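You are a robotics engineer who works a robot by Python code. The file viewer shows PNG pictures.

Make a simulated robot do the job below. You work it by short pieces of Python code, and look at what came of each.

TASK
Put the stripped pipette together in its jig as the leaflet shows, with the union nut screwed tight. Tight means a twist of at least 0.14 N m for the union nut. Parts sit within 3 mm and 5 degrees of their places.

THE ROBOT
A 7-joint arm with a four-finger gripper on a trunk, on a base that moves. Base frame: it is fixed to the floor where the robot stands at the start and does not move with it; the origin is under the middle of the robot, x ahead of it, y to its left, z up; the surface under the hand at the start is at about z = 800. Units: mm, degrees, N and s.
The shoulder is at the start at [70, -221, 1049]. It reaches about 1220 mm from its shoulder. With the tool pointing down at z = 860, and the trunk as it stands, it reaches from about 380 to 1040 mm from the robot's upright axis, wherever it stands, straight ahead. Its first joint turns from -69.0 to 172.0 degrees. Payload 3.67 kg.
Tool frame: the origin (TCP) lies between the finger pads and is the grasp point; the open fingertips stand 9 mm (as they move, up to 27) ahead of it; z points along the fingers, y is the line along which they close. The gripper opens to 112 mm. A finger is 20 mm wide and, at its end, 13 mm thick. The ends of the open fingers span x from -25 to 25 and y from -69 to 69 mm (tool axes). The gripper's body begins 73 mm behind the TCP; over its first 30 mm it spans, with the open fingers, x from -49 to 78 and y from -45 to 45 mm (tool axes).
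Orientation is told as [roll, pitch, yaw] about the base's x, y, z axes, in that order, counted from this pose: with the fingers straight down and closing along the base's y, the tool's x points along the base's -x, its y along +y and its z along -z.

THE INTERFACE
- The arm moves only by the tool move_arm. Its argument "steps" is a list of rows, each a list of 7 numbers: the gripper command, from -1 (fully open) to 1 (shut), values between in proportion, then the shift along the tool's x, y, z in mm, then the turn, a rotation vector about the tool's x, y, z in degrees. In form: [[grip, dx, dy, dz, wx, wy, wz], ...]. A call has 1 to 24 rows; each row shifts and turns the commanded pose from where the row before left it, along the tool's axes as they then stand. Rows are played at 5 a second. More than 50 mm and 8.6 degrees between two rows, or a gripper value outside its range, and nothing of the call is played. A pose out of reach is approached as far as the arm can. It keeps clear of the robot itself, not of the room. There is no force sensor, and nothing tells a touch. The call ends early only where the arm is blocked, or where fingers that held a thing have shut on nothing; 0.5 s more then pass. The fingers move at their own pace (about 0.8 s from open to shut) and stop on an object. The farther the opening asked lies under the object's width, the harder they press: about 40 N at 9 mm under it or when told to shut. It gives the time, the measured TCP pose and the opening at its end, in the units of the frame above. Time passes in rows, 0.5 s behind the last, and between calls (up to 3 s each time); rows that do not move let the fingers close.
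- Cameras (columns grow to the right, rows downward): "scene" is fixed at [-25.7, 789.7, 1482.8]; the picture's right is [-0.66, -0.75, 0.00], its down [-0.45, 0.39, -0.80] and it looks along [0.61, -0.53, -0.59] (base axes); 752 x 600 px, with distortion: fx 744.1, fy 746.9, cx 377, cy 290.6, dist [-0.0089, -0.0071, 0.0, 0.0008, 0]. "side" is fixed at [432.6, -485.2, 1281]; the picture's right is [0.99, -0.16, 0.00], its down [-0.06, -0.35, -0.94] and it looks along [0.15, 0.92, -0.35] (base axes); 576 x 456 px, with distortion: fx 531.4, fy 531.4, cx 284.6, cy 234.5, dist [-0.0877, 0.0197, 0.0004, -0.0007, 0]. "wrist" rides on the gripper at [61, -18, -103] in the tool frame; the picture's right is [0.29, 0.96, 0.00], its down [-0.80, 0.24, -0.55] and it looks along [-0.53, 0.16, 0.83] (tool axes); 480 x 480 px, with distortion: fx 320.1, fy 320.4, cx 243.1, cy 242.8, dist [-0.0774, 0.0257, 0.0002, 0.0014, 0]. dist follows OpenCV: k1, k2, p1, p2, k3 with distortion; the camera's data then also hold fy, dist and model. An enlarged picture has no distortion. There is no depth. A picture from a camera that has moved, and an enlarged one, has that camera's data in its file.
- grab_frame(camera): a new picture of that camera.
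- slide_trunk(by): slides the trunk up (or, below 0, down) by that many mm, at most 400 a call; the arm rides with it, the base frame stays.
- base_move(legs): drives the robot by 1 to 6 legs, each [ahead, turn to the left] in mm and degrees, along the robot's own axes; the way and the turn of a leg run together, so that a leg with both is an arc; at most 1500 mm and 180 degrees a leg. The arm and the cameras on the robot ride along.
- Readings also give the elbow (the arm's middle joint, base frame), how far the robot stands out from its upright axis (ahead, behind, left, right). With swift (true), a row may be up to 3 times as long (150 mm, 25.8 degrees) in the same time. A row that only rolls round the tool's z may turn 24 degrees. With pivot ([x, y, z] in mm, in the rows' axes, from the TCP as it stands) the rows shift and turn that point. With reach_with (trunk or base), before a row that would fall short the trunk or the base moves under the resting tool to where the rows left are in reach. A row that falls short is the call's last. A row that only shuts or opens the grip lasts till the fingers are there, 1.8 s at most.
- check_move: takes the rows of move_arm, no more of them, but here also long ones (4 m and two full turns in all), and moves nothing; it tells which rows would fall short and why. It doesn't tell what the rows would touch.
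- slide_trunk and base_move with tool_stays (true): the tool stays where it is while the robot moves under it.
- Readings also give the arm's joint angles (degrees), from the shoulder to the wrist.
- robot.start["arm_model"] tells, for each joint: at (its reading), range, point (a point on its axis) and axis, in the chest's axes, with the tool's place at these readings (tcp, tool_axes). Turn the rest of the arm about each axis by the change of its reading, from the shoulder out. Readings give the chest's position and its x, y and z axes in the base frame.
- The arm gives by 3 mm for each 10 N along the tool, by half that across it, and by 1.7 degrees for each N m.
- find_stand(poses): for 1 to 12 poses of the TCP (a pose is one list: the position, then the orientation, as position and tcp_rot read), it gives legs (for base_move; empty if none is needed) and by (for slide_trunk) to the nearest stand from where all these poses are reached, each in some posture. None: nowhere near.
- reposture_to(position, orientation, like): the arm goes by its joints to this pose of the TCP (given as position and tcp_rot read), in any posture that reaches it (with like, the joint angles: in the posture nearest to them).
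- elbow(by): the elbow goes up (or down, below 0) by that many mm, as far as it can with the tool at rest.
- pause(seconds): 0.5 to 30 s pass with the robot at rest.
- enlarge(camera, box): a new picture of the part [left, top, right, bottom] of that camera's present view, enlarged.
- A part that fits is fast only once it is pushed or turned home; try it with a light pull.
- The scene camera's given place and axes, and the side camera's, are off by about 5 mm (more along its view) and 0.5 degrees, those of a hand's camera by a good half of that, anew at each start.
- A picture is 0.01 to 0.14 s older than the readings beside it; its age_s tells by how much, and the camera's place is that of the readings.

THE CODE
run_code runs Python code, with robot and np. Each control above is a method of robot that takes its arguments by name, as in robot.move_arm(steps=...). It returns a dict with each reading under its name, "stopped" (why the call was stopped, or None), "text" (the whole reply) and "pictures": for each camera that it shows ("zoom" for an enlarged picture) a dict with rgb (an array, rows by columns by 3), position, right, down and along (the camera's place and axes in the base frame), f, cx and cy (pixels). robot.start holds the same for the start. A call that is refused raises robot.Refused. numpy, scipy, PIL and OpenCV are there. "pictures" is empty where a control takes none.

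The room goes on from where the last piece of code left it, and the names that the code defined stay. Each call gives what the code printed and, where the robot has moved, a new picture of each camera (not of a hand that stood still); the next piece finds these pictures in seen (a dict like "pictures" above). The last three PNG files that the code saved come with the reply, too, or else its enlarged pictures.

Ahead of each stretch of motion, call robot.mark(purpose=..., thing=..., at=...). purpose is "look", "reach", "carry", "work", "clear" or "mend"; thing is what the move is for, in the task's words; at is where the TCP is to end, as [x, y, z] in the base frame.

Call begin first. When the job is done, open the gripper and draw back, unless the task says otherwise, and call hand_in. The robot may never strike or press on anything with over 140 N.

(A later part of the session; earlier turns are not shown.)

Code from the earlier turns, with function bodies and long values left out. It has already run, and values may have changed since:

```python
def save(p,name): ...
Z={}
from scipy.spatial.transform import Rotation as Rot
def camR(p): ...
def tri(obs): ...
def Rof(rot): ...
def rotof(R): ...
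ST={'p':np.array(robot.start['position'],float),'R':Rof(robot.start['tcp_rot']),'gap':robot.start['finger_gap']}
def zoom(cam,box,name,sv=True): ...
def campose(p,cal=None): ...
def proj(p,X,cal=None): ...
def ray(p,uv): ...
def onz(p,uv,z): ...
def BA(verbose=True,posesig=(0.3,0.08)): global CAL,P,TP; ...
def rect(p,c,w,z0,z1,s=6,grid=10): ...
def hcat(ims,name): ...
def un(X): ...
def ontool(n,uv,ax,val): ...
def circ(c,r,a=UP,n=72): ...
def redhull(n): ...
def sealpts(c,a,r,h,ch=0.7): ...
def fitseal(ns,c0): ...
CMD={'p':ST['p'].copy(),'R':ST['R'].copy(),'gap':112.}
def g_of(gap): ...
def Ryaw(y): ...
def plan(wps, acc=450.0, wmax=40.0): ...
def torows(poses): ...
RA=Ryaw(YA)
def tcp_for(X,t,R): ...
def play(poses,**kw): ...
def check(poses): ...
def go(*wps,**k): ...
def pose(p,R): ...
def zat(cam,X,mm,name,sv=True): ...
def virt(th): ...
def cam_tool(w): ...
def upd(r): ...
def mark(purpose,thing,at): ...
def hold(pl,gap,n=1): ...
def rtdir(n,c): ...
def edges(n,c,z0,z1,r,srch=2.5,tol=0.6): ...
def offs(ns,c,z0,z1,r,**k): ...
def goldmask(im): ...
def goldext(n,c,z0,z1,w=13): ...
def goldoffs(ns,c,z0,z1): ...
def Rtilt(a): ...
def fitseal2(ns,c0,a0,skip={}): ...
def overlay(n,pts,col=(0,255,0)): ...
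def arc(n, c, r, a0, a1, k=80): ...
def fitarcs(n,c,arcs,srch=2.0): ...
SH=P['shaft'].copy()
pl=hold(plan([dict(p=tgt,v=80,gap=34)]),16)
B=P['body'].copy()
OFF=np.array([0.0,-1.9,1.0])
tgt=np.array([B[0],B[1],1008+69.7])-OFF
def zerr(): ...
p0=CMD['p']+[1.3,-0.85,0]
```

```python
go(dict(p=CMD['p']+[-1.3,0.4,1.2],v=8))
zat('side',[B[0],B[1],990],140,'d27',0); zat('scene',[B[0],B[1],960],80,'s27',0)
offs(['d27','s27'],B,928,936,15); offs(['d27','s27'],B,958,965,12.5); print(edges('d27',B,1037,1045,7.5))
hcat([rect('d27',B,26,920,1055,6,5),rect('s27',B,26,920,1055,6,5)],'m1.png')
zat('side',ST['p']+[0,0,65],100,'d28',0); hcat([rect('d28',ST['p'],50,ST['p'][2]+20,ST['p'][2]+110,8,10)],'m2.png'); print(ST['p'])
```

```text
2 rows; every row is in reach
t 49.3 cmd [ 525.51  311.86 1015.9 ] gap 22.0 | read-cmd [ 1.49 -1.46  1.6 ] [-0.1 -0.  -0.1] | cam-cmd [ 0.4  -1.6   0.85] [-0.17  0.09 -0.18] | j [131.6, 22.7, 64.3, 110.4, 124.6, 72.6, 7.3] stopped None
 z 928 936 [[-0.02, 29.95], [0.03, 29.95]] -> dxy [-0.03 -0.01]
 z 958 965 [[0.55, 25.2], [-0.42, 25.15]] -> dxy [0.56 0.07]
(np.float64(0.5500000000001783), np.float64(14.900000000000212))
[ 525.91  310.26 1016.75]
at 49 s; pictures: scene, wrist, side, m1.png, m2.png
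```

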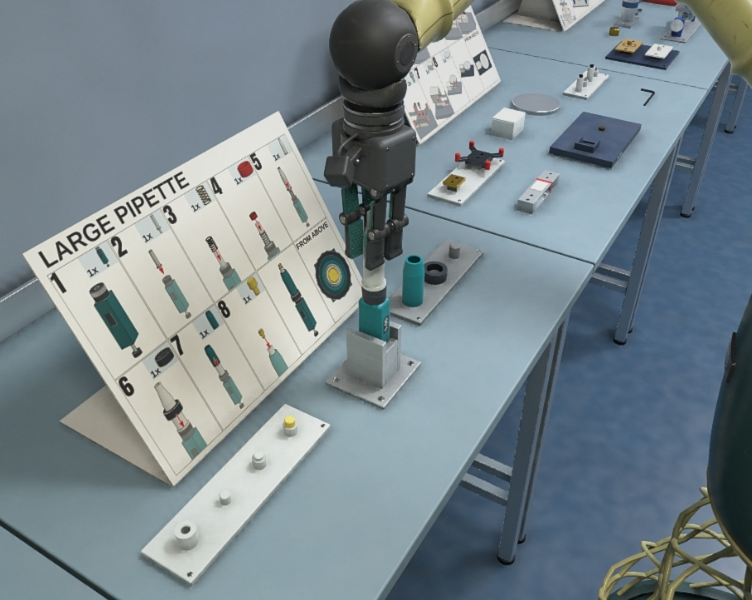

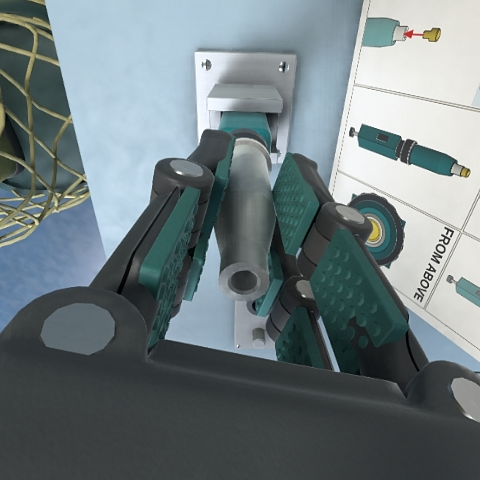

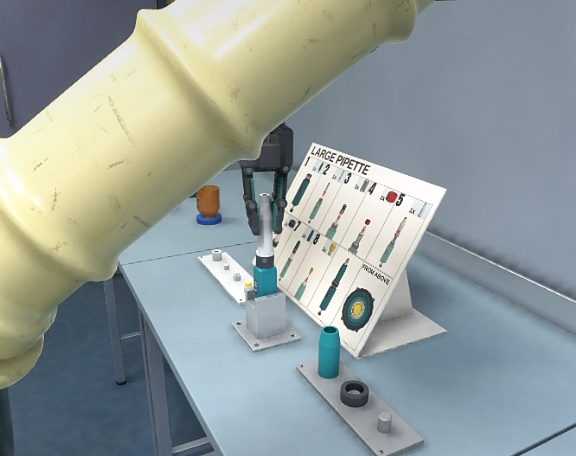

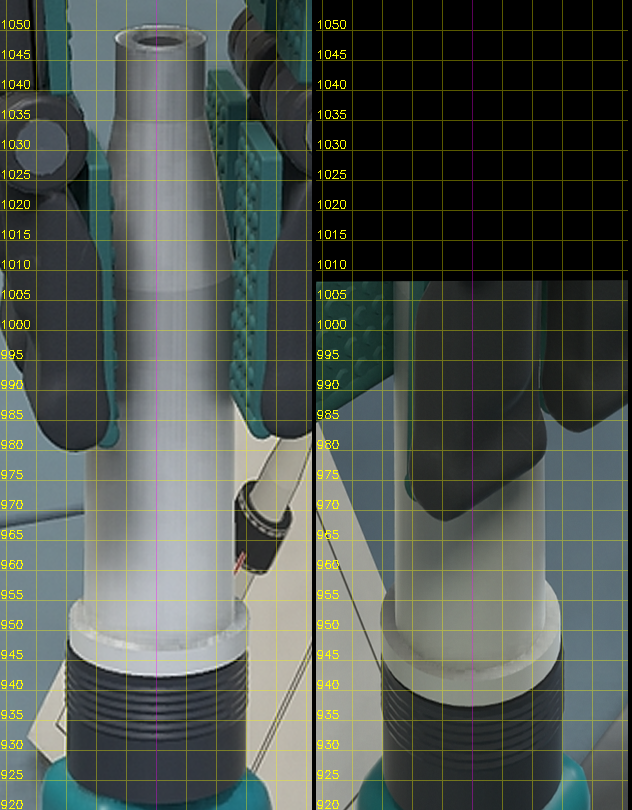

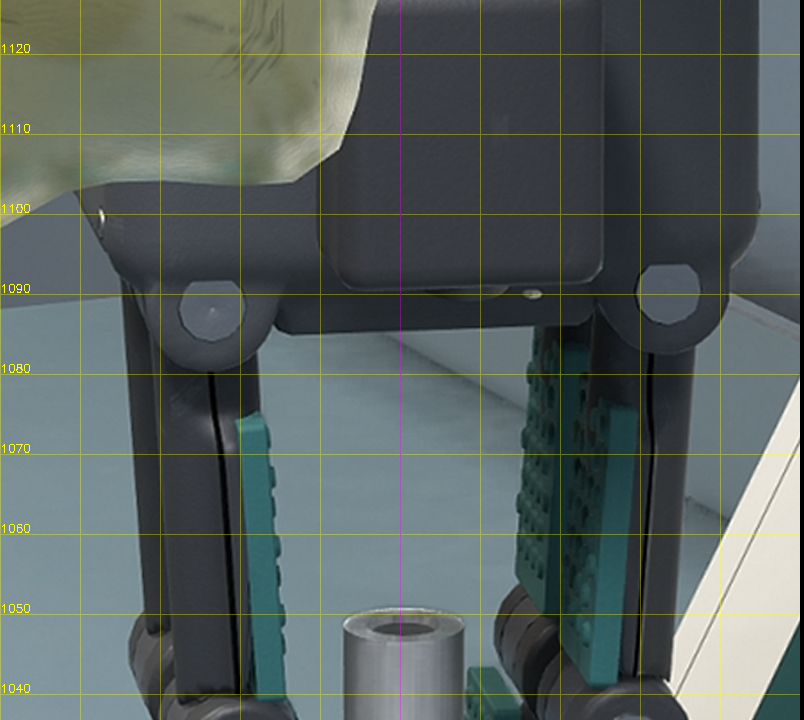

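```python
NU=P['nut'].copy(); NU[:2]+=offs(['s4','d1'],NU,812,820,19.5,srch=1.5,tol=0.3)*0
RN=Ryaw(-40); OFF2=np.array([-1.0,-2.2,2.0])
grasp=np.array([NU[0],NU[1],NU[2]-7+27.7])-OFF2; tgt=grasp+[0,0,20]
p0=CMD['p']+[-0.4,0,-0.6]
mark('clear','shaft',p0+[0,0,80])
play([(p0,RA,16),(p0,RA,16),(p0,RA,50)])
mark('reach','union nut',grasp)
go(dict(p=p0+[0,0,98],v=170,blend=30),dict(p=np.r_[p0[:2]*.45+tgt[:2]*.55,p0[2]+80],blend=60,R=Ryaw(-65),gap=54),dict(p=tgt+[0,0,110],R=RN,blend=40),dict(p=tgt,v=140))
zat('wrist',NU,65,'w29'); zat('scene',NU+[0,0,20],110,'s29'); zat('scene',[B[0],B[1],990],130,'s30',0)
print(edges('s30',B,958,965,12.5),edges('s30',B,1037,1043,7.5)); hcat([rect('s30',B,26,920,1055,5,5)],'m1.png')
uv=fitarcs('w29',NU,[(0,13,-180,180)],4)
for z in (39,40,41,42): print(ontool('w29',uv,2,z))
print(ST['R'].T@(NU-ST['p']))
```

```text
z 812 820 [[0.18, 39.45], [-0.72, 38.95]] -> dxy [-0.63  0.41]
t 50.2 cmd [ 525.11  311.86 1015.3 ] gap 50.3 | read-cmd [ 1.39 -1.56  1.7 ] [-0.1 -0.  -0.1] | cam-cmd [ 0.3  -1.66  0.92] [-0.14  0.09 -0.18] | j [131.6, 22.7, 64.3, 110.5, 124.6, 72.5, 7.4] stopped None
15 rows; every row is in reach
t 53.5 cmd [624.75 102.23 863.61] gap 53.1 | read-cmd [ 0.65 -3.13  0.69] [ 0.06  0.08 -0.2 ] | cam-cmd [ 0.89 -3.51  0.71] [-0.04  0.1  -0.09] | j [118.7, 50.6, 60.4, 123.9, 101.5, 74.8, -46.4] stopped None
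(np.float64(0.15000000000024372), np.float64(25.100000000000357)) (np.float64(1.7053025658242404e-13), np.float64(15.100000000000215))
[ 1.15  0.42 39.  ]
[ 0.74  0.55 40.  ]
[ 0.33  0.68 41.  ]
[-0.08  0.81 42.  ]
[ 2.26 -0.15 39.41]
at 54 s; pictures: scene, wrist, side, w29.png, s29.png, m1.png
```

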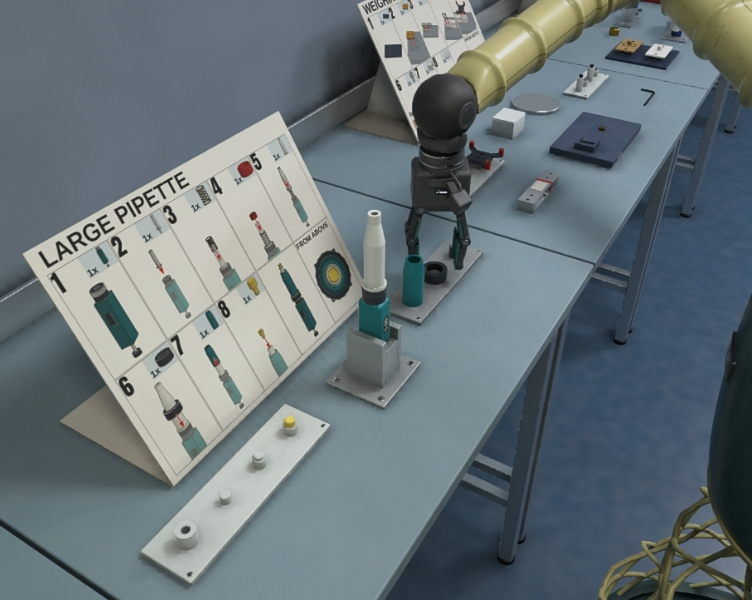

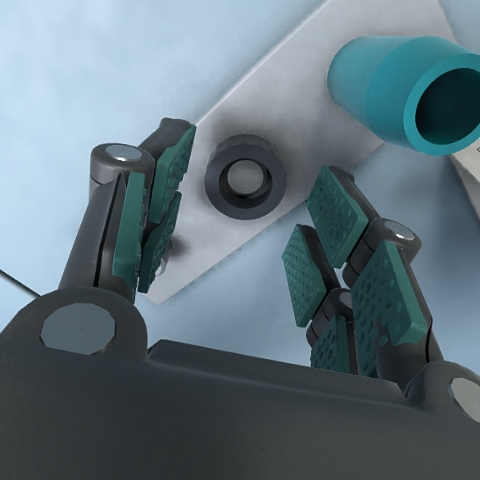

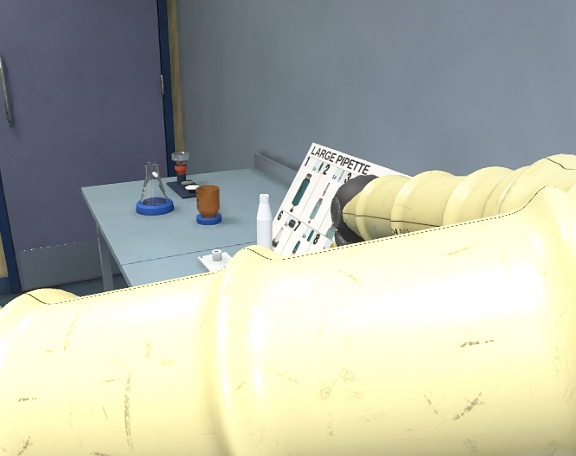

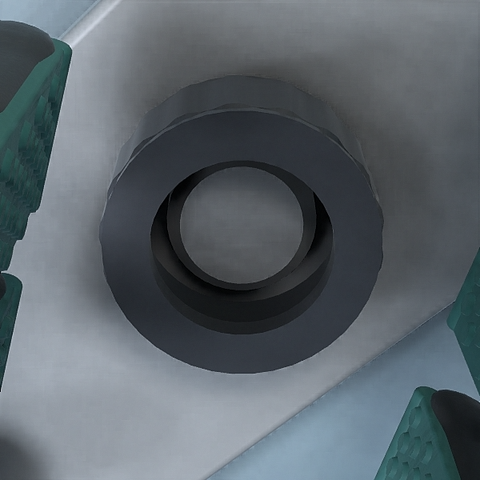

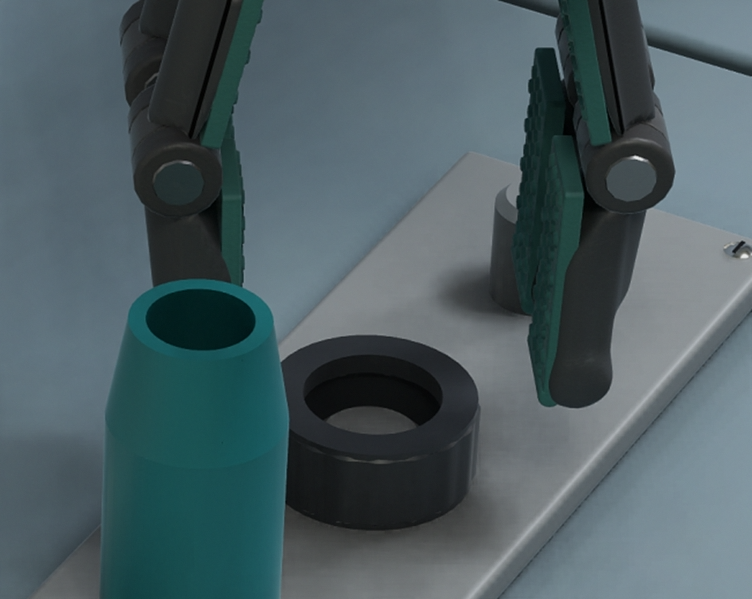

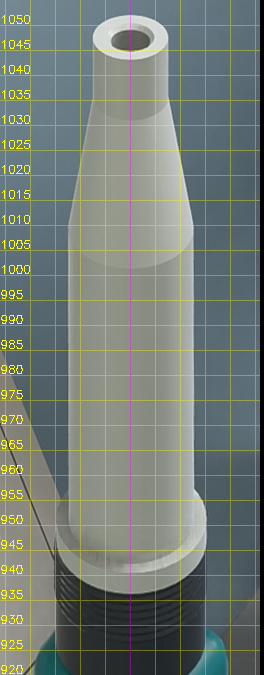

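```python
c1=ontool('s29',(178,181),0,26); c2=ontool('s29',(629,178),0,26); print(c1,c2,(c1+c2)/2, -76.3+np.sqrt(54.9**2-(abs(c1[1]-c2[1])/2-27.5)**2))
print('tip',ontool('s29',(551,407),0,25))
us=fitarcs('s29',NU,[(0,13,-180,180)],3)
for x in (0,1,2): print(ontool('s29',us,0,x))
print(ontool('w29',(241,111),2,40),ontool('w29',(241,373),2,40),ontool('w29',(151,247),2,40),ontool('w29',(333,247),2,40))
hcat([Z['w29']['_ov'],Z['s29']['_ov']],'m1.png')
```

```text
[ 26.    39.19 -22.41] [ 26.   -40.31 -22.26] [ 26.    -0.56 -22.33] -22.78311297703904
tip [ 25.   -29.97  27.45]
[ 0.   -0.38 41.54]
[ 1.   -0.27 40.84]
[ 2.   -0.15 40.15]
[19.4  -5.26 40.  ] [-17.77   6.1   40.  ] [ -2.19 -11.73  40.  ] [ 5.12 12.47 40.  ]
at 54 s; pictures: m1.png
```

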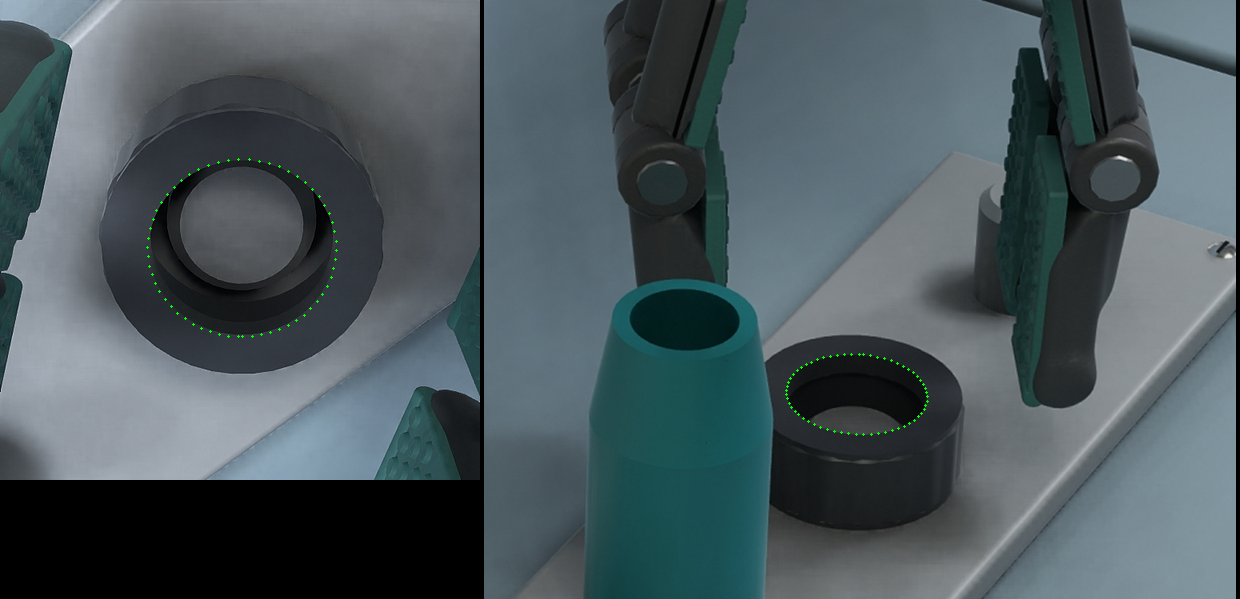

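```python
tgt=CMD['p']+RN@np.array([0.7,0.4,19.5])
mark('reach','union nut',tgt)
pl=hold(plan([dict(p=tgt,v=60,gap=46)]),31); assert check(pl); play(pl)
zat('wrist',NU,65,'w31'); zat('scene',NU+[0,0,15],100,'s31')
uv=fitarcs('w31',NU,[(0,12.7,-180,180)],3)
for z in (20,21,22): print(ontool('w31',uv,2,z))
```

```text
4 rows; every row is in reach
t 54.9 cmd [624.47 102.99 844.11] gap 36.4 | read-cmd [-0.47 -3.09  0.09] [ 0.06  0.08 -0.  ] | cam-cmd [ 0.01 -2.48  2.03] [ 0.05  0.14 -0.07] | j [117.5, 50.3, 59.5, 124.0, 99.9, 73.4, -45.9] stopped None
[ 0.04 -0.36 20.  ]
[-0.45 -0.21 21.  ]
[-0.93 -0.07 22.  ]
at 55 s; pictures: scene, wrist, side, w31.png, s31.png
```

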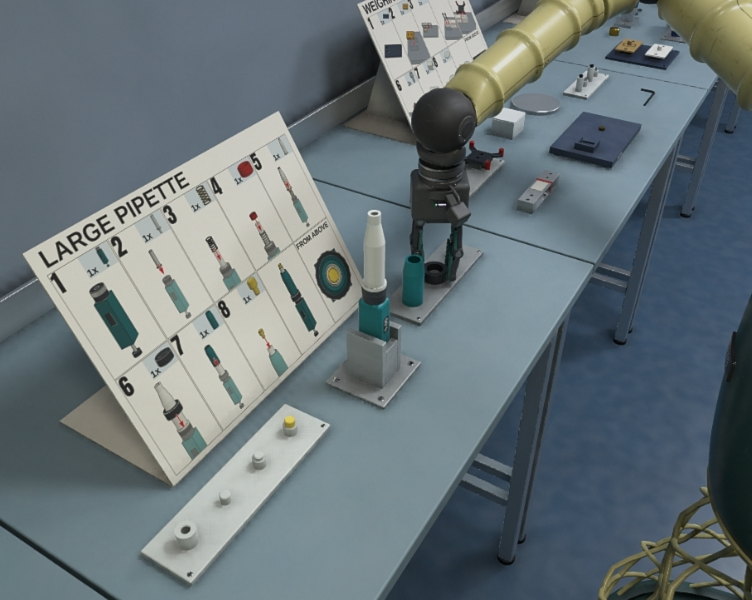

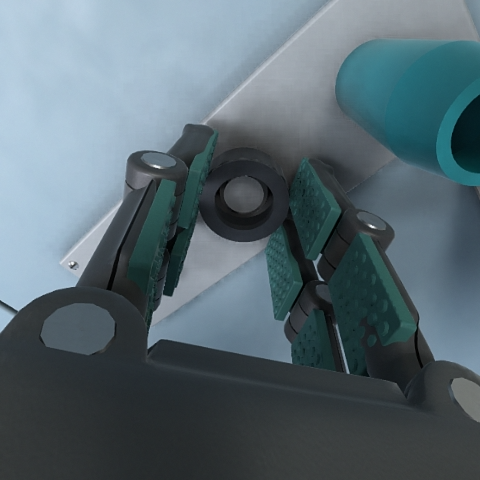

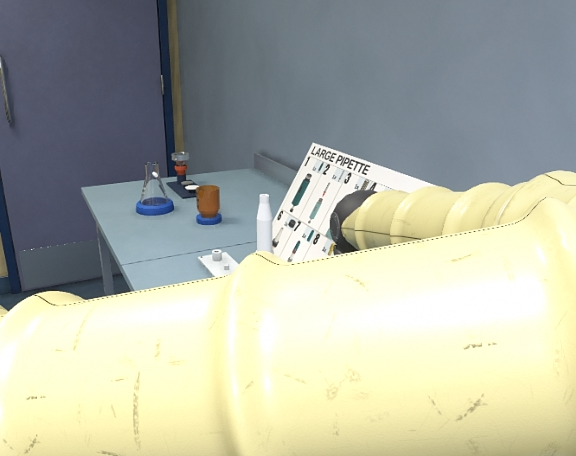

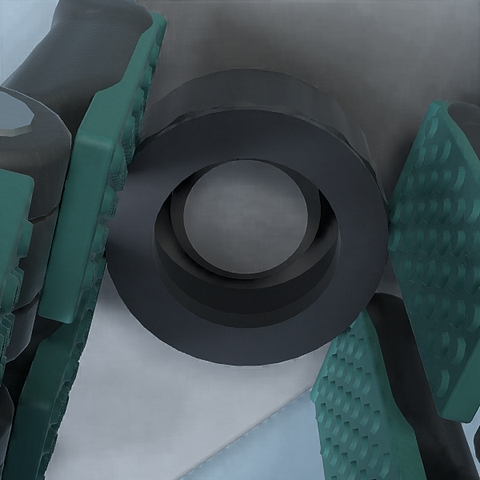

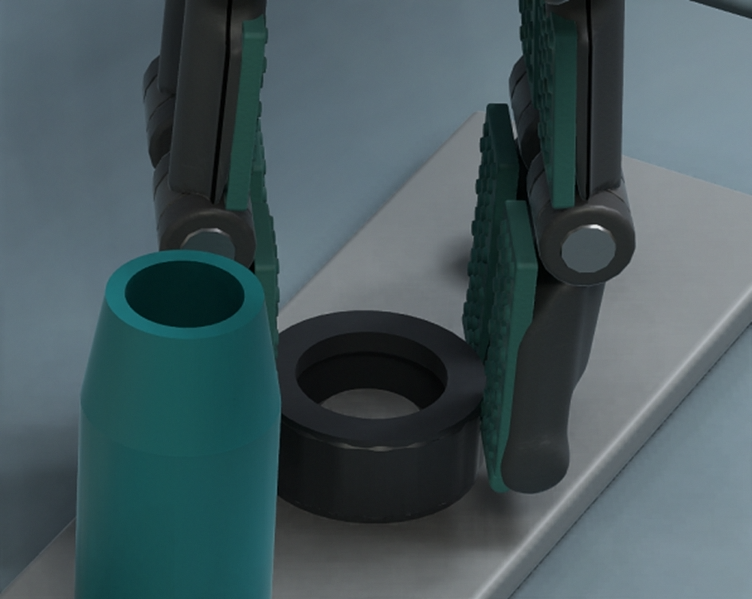

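```python
Y0=78; OFF=np.array([0.0,-1.6,1.3])
tgt=np.array([B[0],B[1],1040+20.5])-OFF
mark('carry','union nut',tgt-[0,0,76])
p0=CMD['p']
go(dict(p=p0+[0,0,20],v=80),dict(p=p0+[0,0,75]),dict(p=p0+[-10,20,235],R=Ryaw(5),blend=70),dict(p=tgt+[15,-32,62],R=Ryaw(62),blend=20),dict(p=tgt+[0,0,48],R=Ryaw(72),blend=16),dict(p=tgt+[0,0,25],R=Ryaw(Y0),v=70),dict(p=tgt,v=45))
zat('side',[B[0],B[1],1020],90,'d32'); zat('scene',[B[0],B[1],1020],90,'s32'); zat('wrist',[B[0],B[1],1040],60,'w32')
offs(['d32','s32'],B,990,1000,12.5); print(edges('d32',B,1026,1032,19.6),edges('s32',B,1024,1030,19.6))
```

```text
23 rows; every row is in reach
t 60.0 cmd [ 525.61  311.91 1059.2 ] gap 36.4 | read-cmd [ 0.09 -1.01  0.1 ] [-0.25  0.26 -0.3 ] | cam-cmd [ 0.75 -2.29  1.55] [-0.33  0.09 -0.21] | j [116.6, 26.9, 86.2, 108.3, 115.3, 90.9, -150.5] stopped None
 z 990 1000 [[-1.22, 25.35], [0.05, 25.1]] -> dxy [-1.12  0.92]
(np.float64(-0.44999999999966533), np.float64(38.300000000000544)) (np.float64(-0.34999999999966214), np.float64(38.400000000000546))
at 60 s; pictures: scene, wrist, side, d32.png, s32.png, w32.png
```

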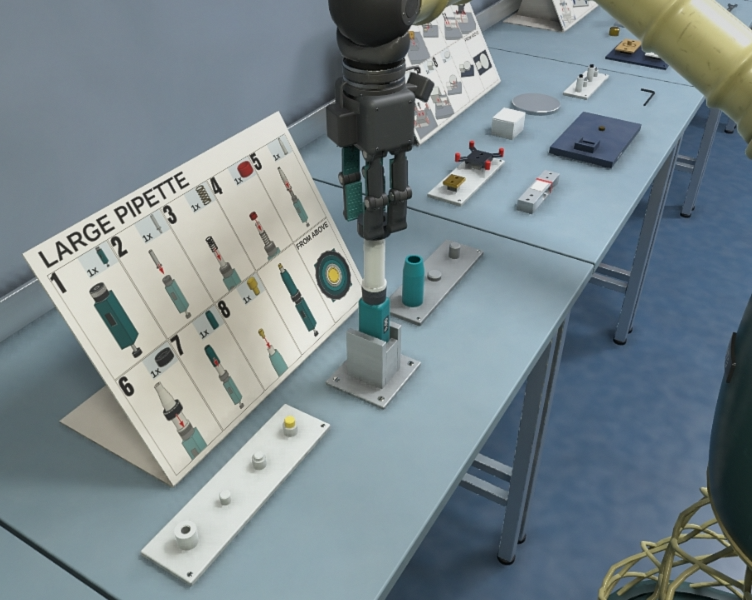

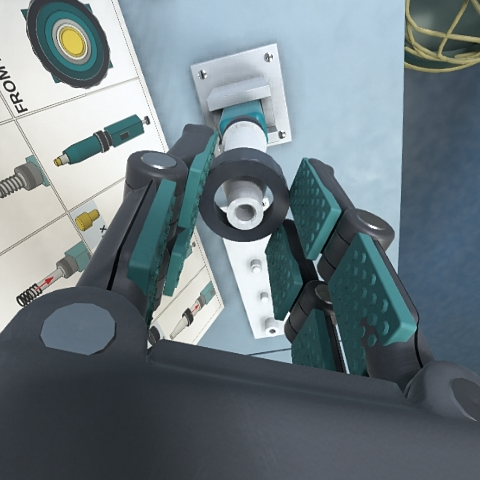

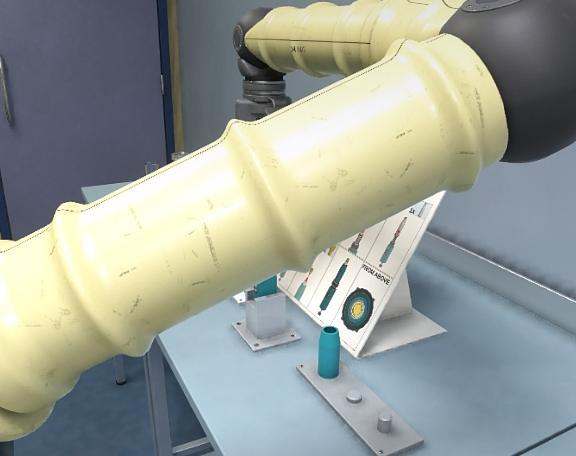

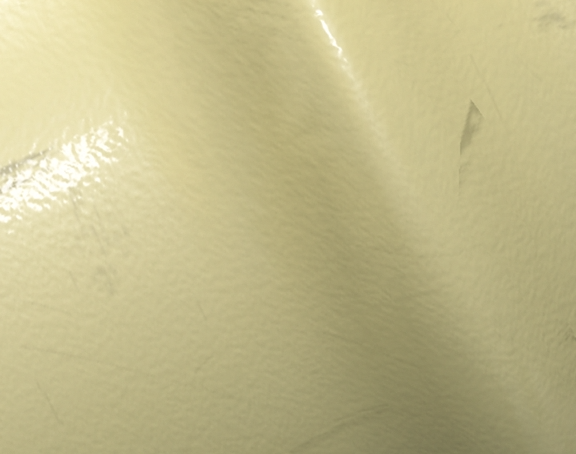

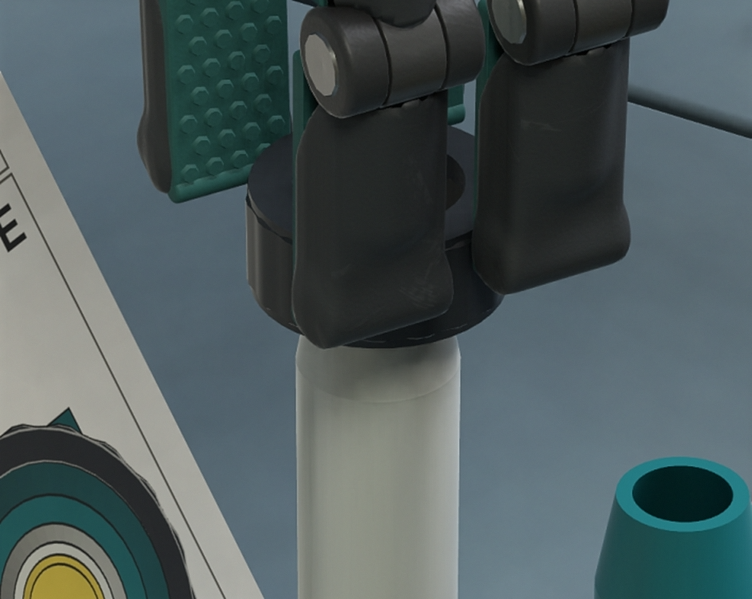

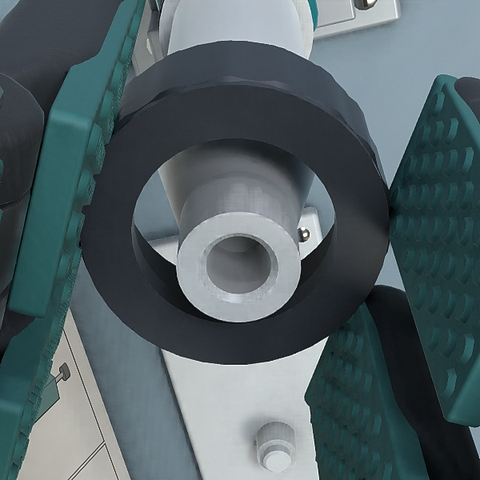

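```python
T0=np.array([B[0],B[1],1047.4]); N0=np.array([B[0],B[1],1040.])
ut=fitarcs('w32',T0,[(0,7.5,-180,180)],2.5); un_=fitarcs('w32',N0,[(0,12.7,-120,120),(0,19.3,100,260)],2.5)
for z in (12,13,14): print('tip',ontool('w32',ut,2,z))
for z in (20,20.5,21): print('nut',ontool('w32',un_,2,z))
us=fitarcs('s32',N0,[(0,19.3,-150,-95),(-17,19.3,-80,-50),(-17,19.3,-5,70)],2.5)
XN=tri([('w32',un_),('s32',us)]); XT=tri([('w32',ut),('s30',fitarcs('s30',T0,[(0,7.5,-180,180)],2))]); print(XN,XT,XN[0]-XT[0], ST['R'].T@(XN[0]-XT[0]))
hcat([Z['w32']['_ov'],Z['s32']['_ov']],'m1.png')
```

```text
tip [ 0.01  0.36 12.  ]
tip [-0.51  0.52 13.  ]
tip [-1.03  0.69 14.  ]
nut [ 0.04 -0.06 20.  ]
nut [-0.21  0.02 20.5 ]
nut [-0.45  0.09 21.  ]
(array([ 526.28,  309.8 , 1039.92]), array([0.1, 0.1])) (array([ 525.86,  310.21, 1047.53]), array([0.09, 0.09])) [ 0.41 -0.4  -7.61] [ 0.26 -0.49  7.61]
at 60 s; pictures: m1.png
```

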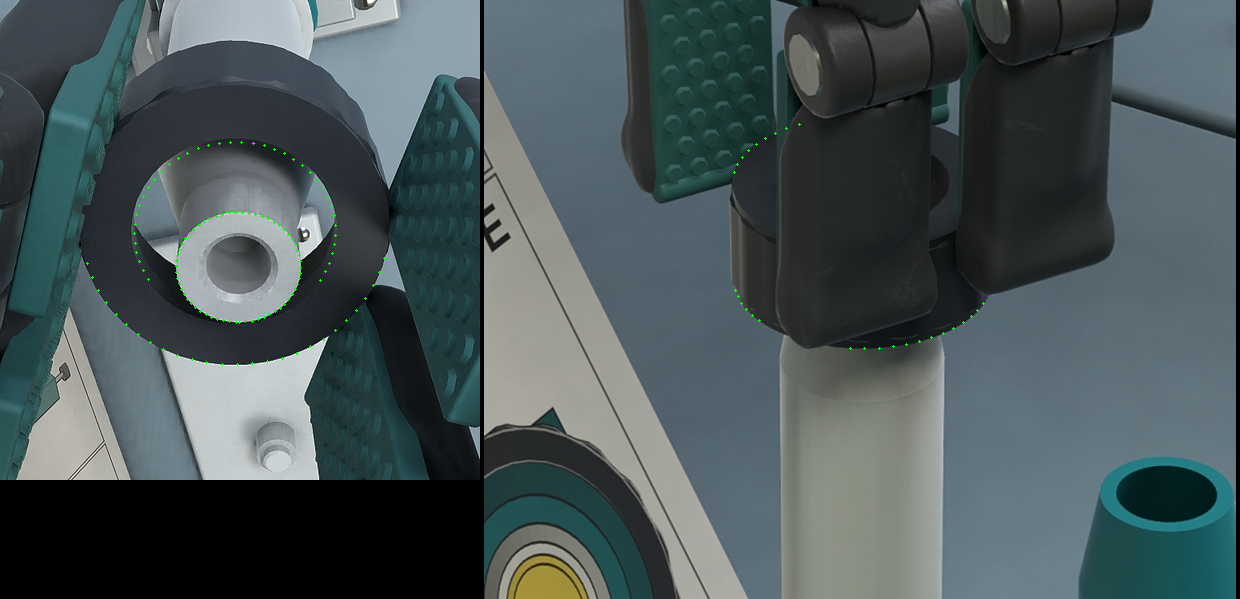

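```python
TC=Rot.from_rotvec(np.radians([0.25,-0.15,0])).as_matrix()
p0=CMD['p']+[-0.65,0.3,0]
go(dict(p=p0-[0,0,15],R=TC@Ryaw(Y0),v=50),dict(p=p0-[0,0,34],v=35),dict(p=p0-[0,0,68],v=55),dict(p=p0-[0,0,77.5],v=18))
def nutlook(k,zg):
    zat('scene',[B[0],B[1],955],85,'s%d'%k); zoom('wrist',[170,115,320,265],'w%d'%k)
    hcat([rect('s%d'%k,B,32,915,990,8,5)],'m1.png')
nutlook(33,963)
```

```text
11 rows; every row is in reach
t 62.7 cmd [524.96 312.21 981.7 ] gap 36.4 | read-cmd [ 0.04 -1.91  0.9 ] [-0.19 -0.07 -0.2 ] | cam-cmd [-0.83 -1.17  2.02] [-0.13 -0.11 -0.25] | j [112.7, 27.2, 82.7, 112.2, 109.7, 85.6, -148.4] stopped None
at 63 s; pictures: scene, wrist, side, s33.png, w33.png, m1.png
```

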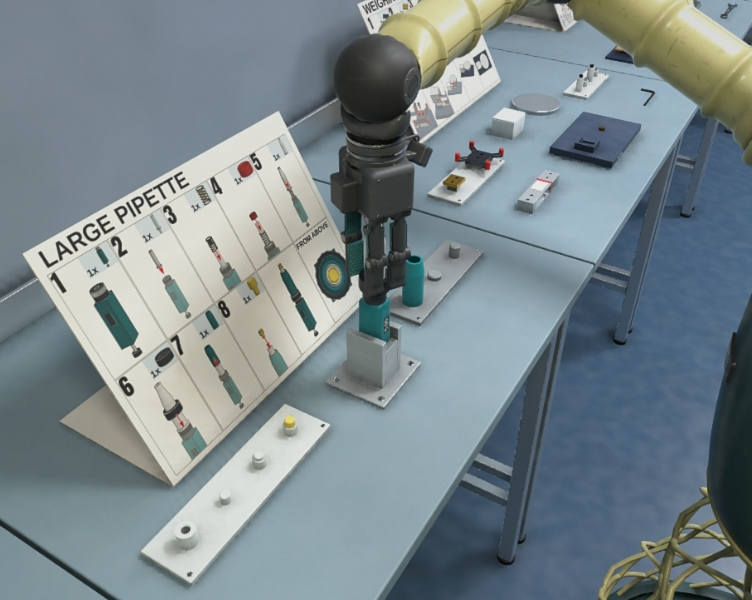

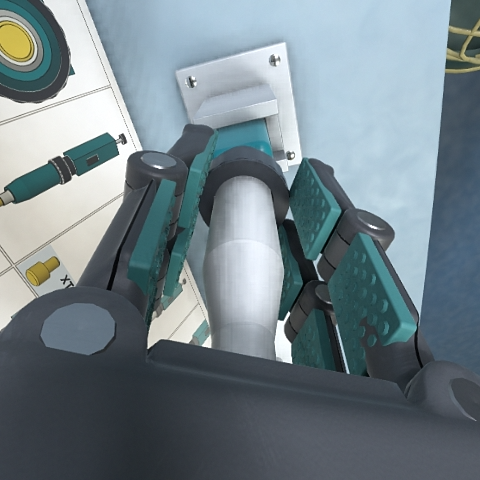

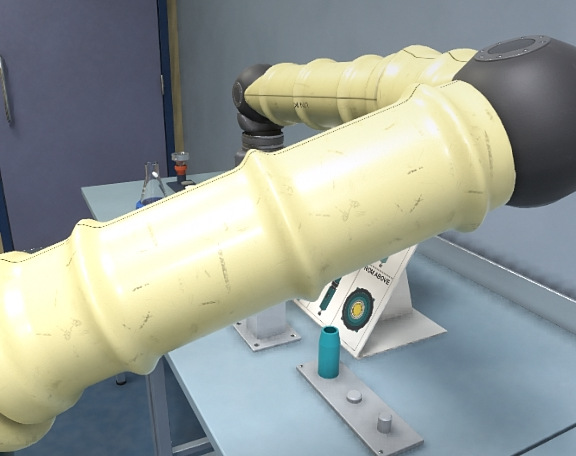

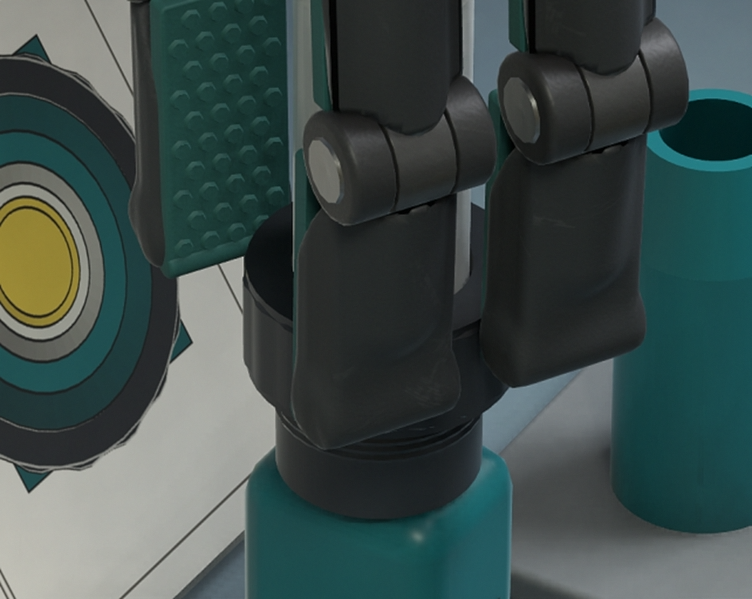

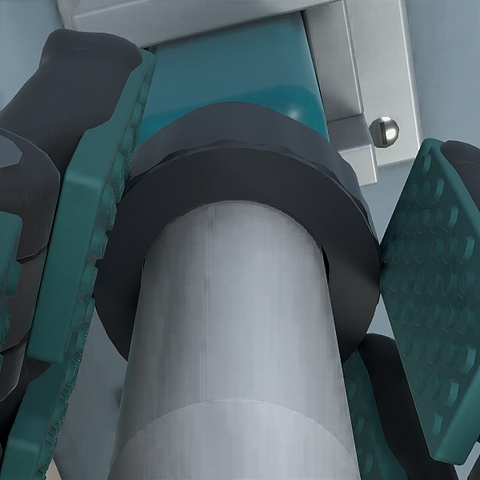

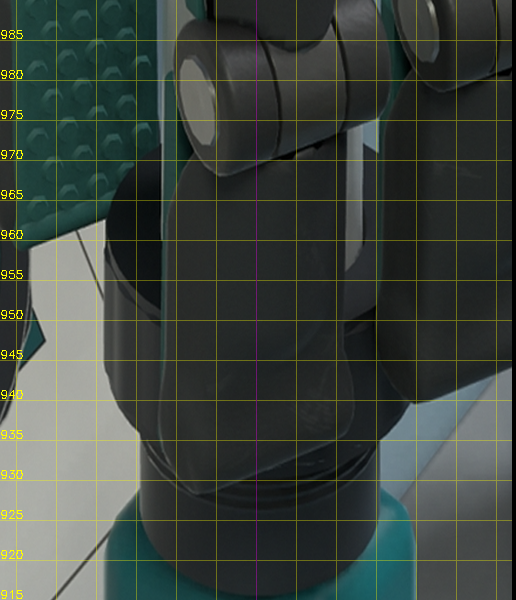

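```python
def nutz(k,zg):
    n='w%d'%k; p=Z[n]; out=[]
    for zt,r,a in [(20.3,19.3,45),(p['tp'][2]-1009.4,12.5,50)]:
        c=p['tp']+p['tR']@np.array([0,0,zt]); uv=fitarcs(n,c,[(0,r,-a,a)],1.5 if r<15 else 0.8)
        o,d=ray(n,uv); o=p['tR'].T@(o-p['tp']); d=p['tR'].T@d; t=-(o[:2]@d[:2])/(d[:2]@d[:2]); out.append((o+d*t)[2])
    print('nut top in tool %.2f, shoulder in tool %.2f -> nut top z %.2f, palm clearance %.2f'%(out[0],out[1],1009.4-(out[0]-out[1]),73+out[1]-38))
    return out
nutz(33,962)
mark('work','union nut',CMD['p']-[0,0,8])
go(dict(p=CMD['p']-[0,0,2.5],v=10))
nutlook(34,961); nutz(34,961)
hcat([rect('s33',B,32,915,990,8,5),rect('s34',B,32,915,990,8,5)],'m1.png'); hcat([Z['w33']['_ov'],Z['w34']['_ov']],'m2.png')
```

```text
nut top in tool 20.88, shoulder in tool -26.23 -> nut top z 962.29, palm clearance 8.77
2 rows; every row is in reach
t 63.3 cmd [524.96 312.21 979.2 ] gap 36.4 | read-cmd [ 0.54 -0.41  2.5 ] [-0.29 -0.05 -0.2 ] | cam-cmd [-0.1  -1.63  3.1 ] [-0.32 -0.12 -0.26] | j [112.6, 27.1, 82.6, 112.0, 109.6, 85.6, -148.5] stopped None
nut top in tool 20.83, shoulder in tool -27.20 -> nut top z 961.37, palm clearance 7.80
at 63 s; pictures: scene, wrist, side, w34.png, m1.png, m2.png
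```

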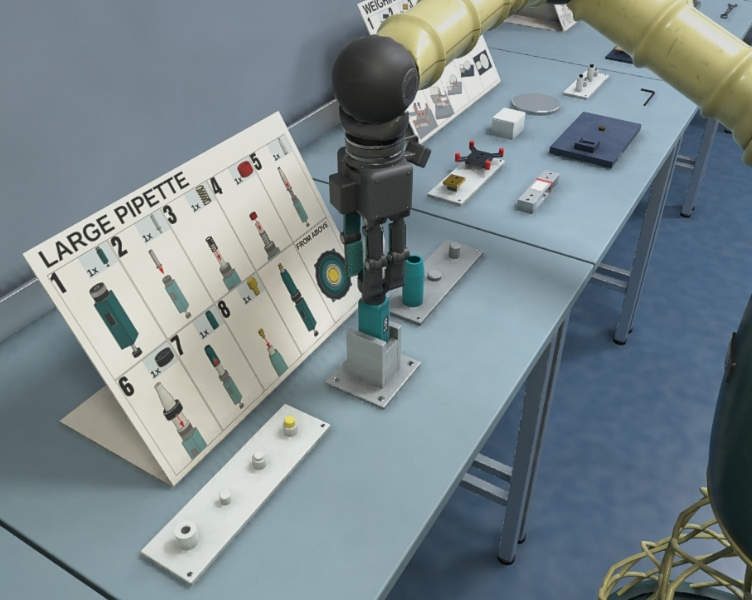

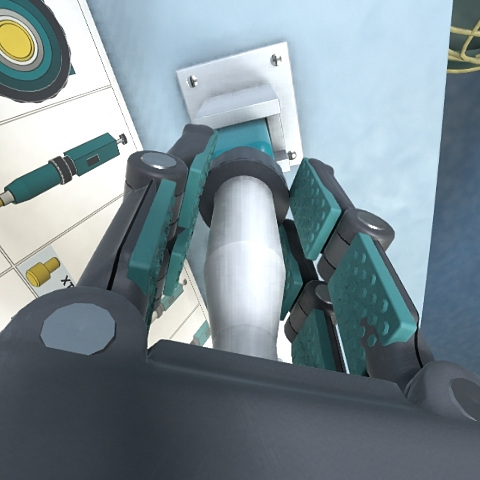

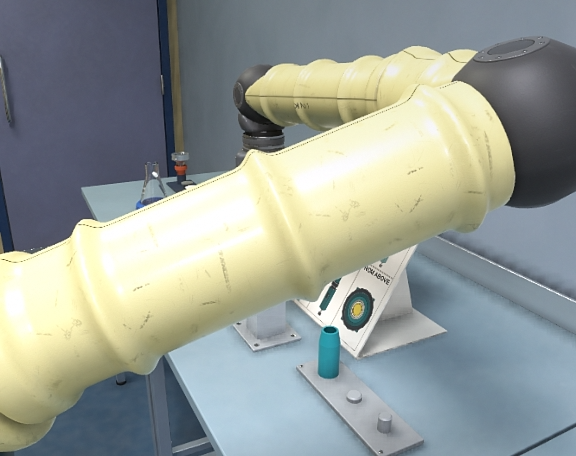

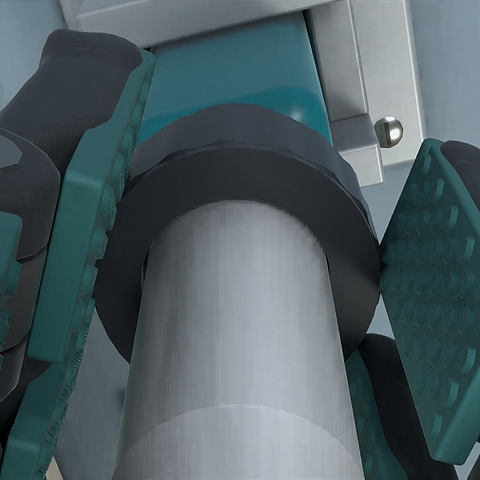

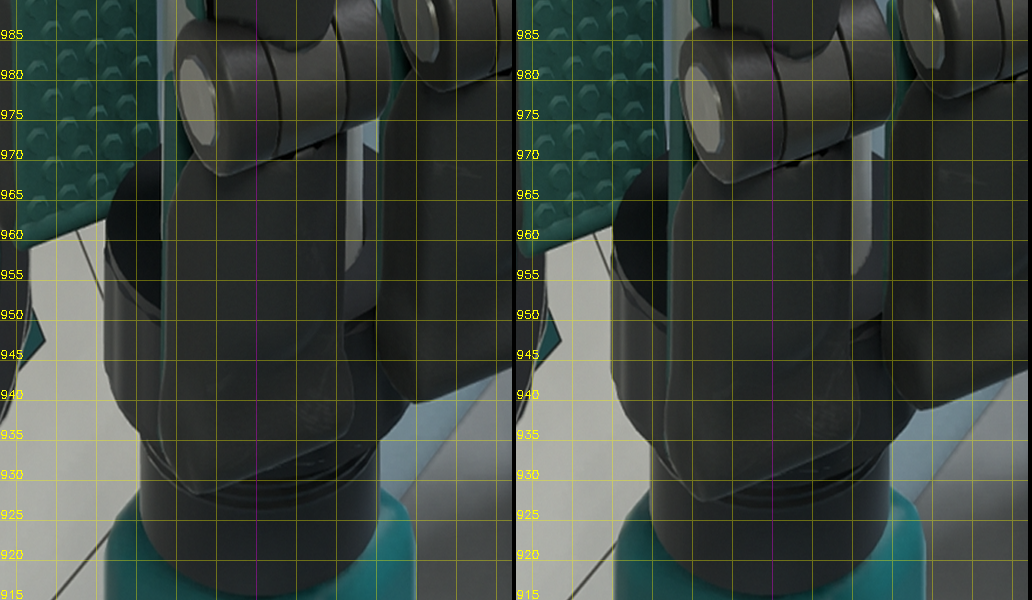

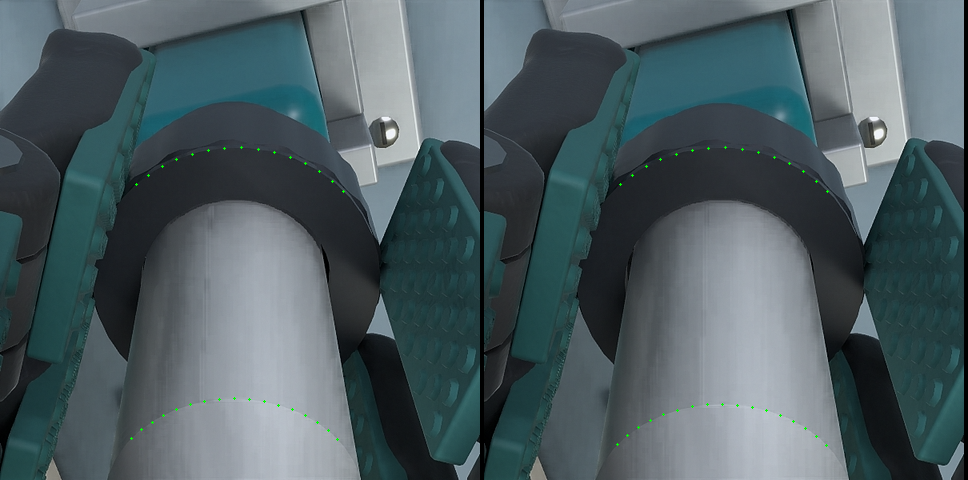

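```python
def Rz_(a): return Rot.from_euler('z',a,degrees=True).as_matrix()
def rolls(pl,steps,gap=None):
    p,R,g=pl[-1] if pl else (CMD['p'],CMD['R'],CMD['gap']); pl=list(pl)
    for s in steps:
        a,dz=s if isinstance(s,tuple) else (s,0)
        p=p-np.array([0,0,dz]); R=R@Rz_(a); pl.append((p,R,g if gap is None else gap))
    return pl
pl=rolls([],[(8,0.8),16]+[22]*12+[14,(6,0.6)]); assert check(pl); r=play(pl); print(r['text'])
nutlook(35,959); nutz(35,959)
```

```text
16 rows; every row is in reach
t 67.0 cmd [524.96 312.21 977.8 ] gap 36.4 | read-cmd [-0.46 -0.11  1.5 ] [-0.27 -0.13 -0.2 ] | cam-cmd [ 0.05 -1.22  3.52] [-0.15 -0.11 -0.24] | j [146.6, 9.7, 42.6, 112.1, 143.2, 53.4, 135.0] stopped None
t: 67.0
position: [524.5, 312.1, 979.3]
tcp_rot: [-0.2, 0.2, 129.8]
finger_gap: 36.4
joint angles: [146.6, 9.7, 42.6, 112.1, 143.2, 53.4, 135.0]
elbow: [464.7, -87.4, 1464.5]
joints allow a turn about the tool's z of: [50.0, -330.0]
trunk travel left (down, up): [-497.0, 343.0]
robot x, y, heading: [-0.9, -4.0, 26.2]
stands out: [673.0, 280.0, 300.0, 370.0]
chest position: [-0.4, 0.2, 1049.4]
chest axes: [[0.8952, 0.4458, 0.0003], [-0.4458, 0.8952, 0.0], [-0.0002, -0.0001, 1.0]]
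nut top in tool 20.64, shoulder in tool -29.26 -> nut top z 959.50, palm clearance 5.74
at 67 s; pictures: scene, wrist, side, s35.png, w35.png, m1.png
```

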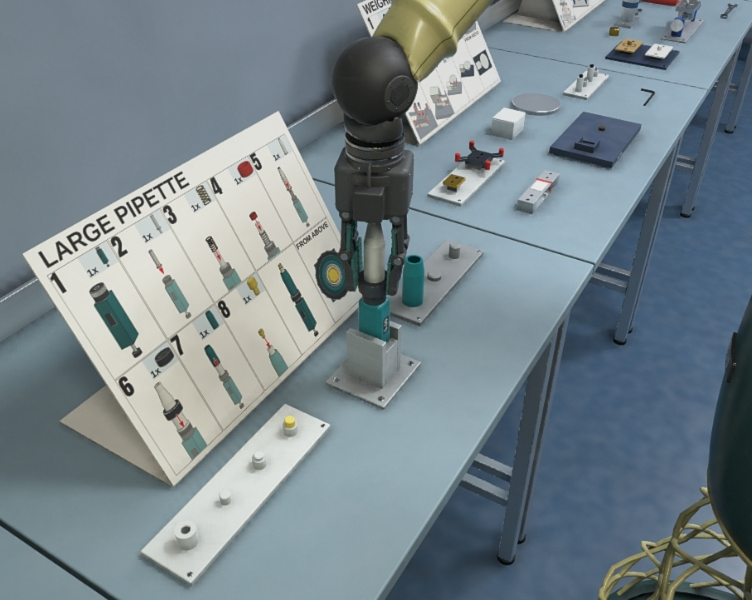

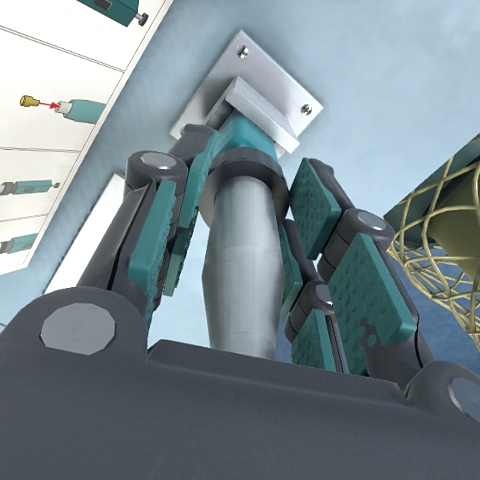

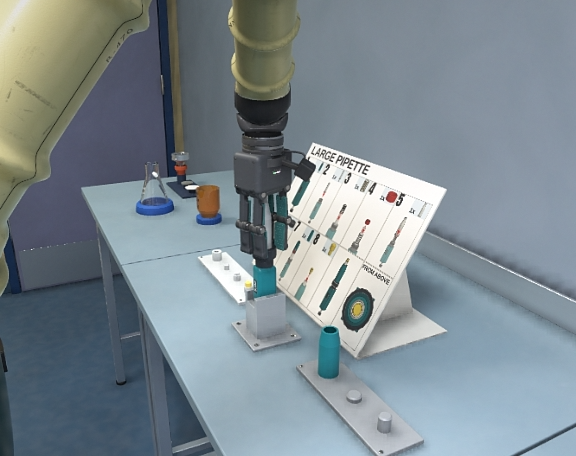

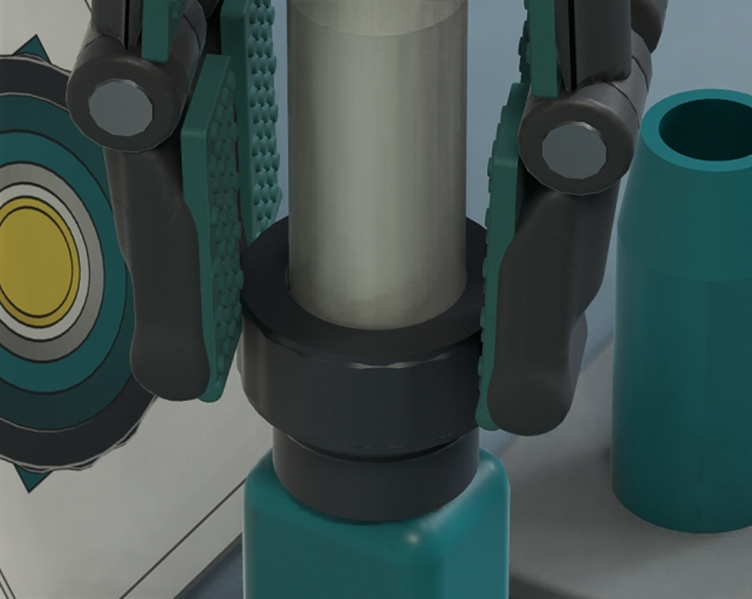

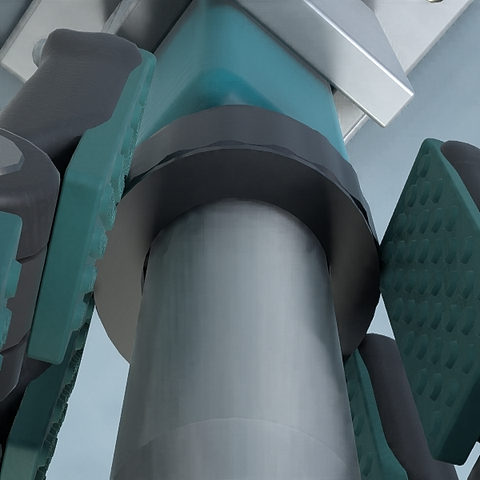

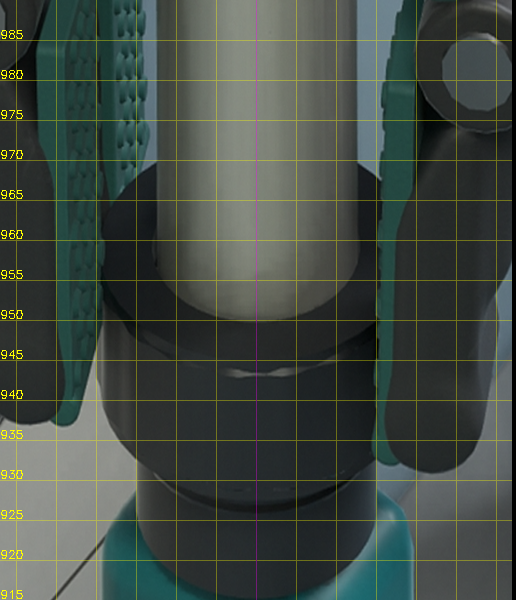

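```python
def back(total,dz,gap):
    n=int(np.ceil((total-8-14)/23.5)); s=(total-8-14)/n
    pl=rolls([],[(0,-dz)],gap=CMD['gap']); pl=hold(pl,50)
    pl=rolls(pl,[-8]+[-s]*n+[-14]); pl=hold(pl,50); return hold(pl,gap)
mark('work','union nut',CMD['p']-[0,0,0.7])
pl=back(295,1.0,32); assert check(pl); play(pl)
nutlook(36,959); o=nutz(36,959); assert 19.5<o[0]<23 and ST['gap']>35
pl=rolls([],[(8,0.8),16]+[21]*12+[13,(6,0.8)]); assert check(pl); r=play(pl)
nutlook(37,958); nutz(37,958)
```

```text
18 rows; every row is in reach
t 71.4 cmd [524.96 312.21 978.8 ] gap 36.4 | read-cmd [ 0.04 -0.51  0.2 ] [ 0.07 -0.11  0.1 ] | cam-cmd [ 0.46 -0.44  1.83] [0.02 0.01 0.12] | j [110.3, 27.5, 85.0, 112.3, 108.0, 87.3, -135.0] stopped None
nut top in tool 20.84, shoulder in tool -28.79 -> nut top z 959.77, palm clearance 6.21
16 rows; every row is in reach
t 75.0 cmd [524.96 312.21 977.2 ] gap 36.4 | read-cmd [ 0.54 -0.61  2.6 ] [ 0.11  0.19 -0.4 ] | cam-cmd [ 1.18 -1.52  3.53] [-0.05  0.16 -0.58] | j [145.4, 10.9, 43.7, 112.2, 141.6, 54.0, 136.6] stopped None
nut top in tool 20.99, shoulder in tool -29.81 -> nut top z 958.60, palm clearance 5.19
at 75 s; pictures: scene, wrist, side, s37.png, w37.png, m1.png
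```

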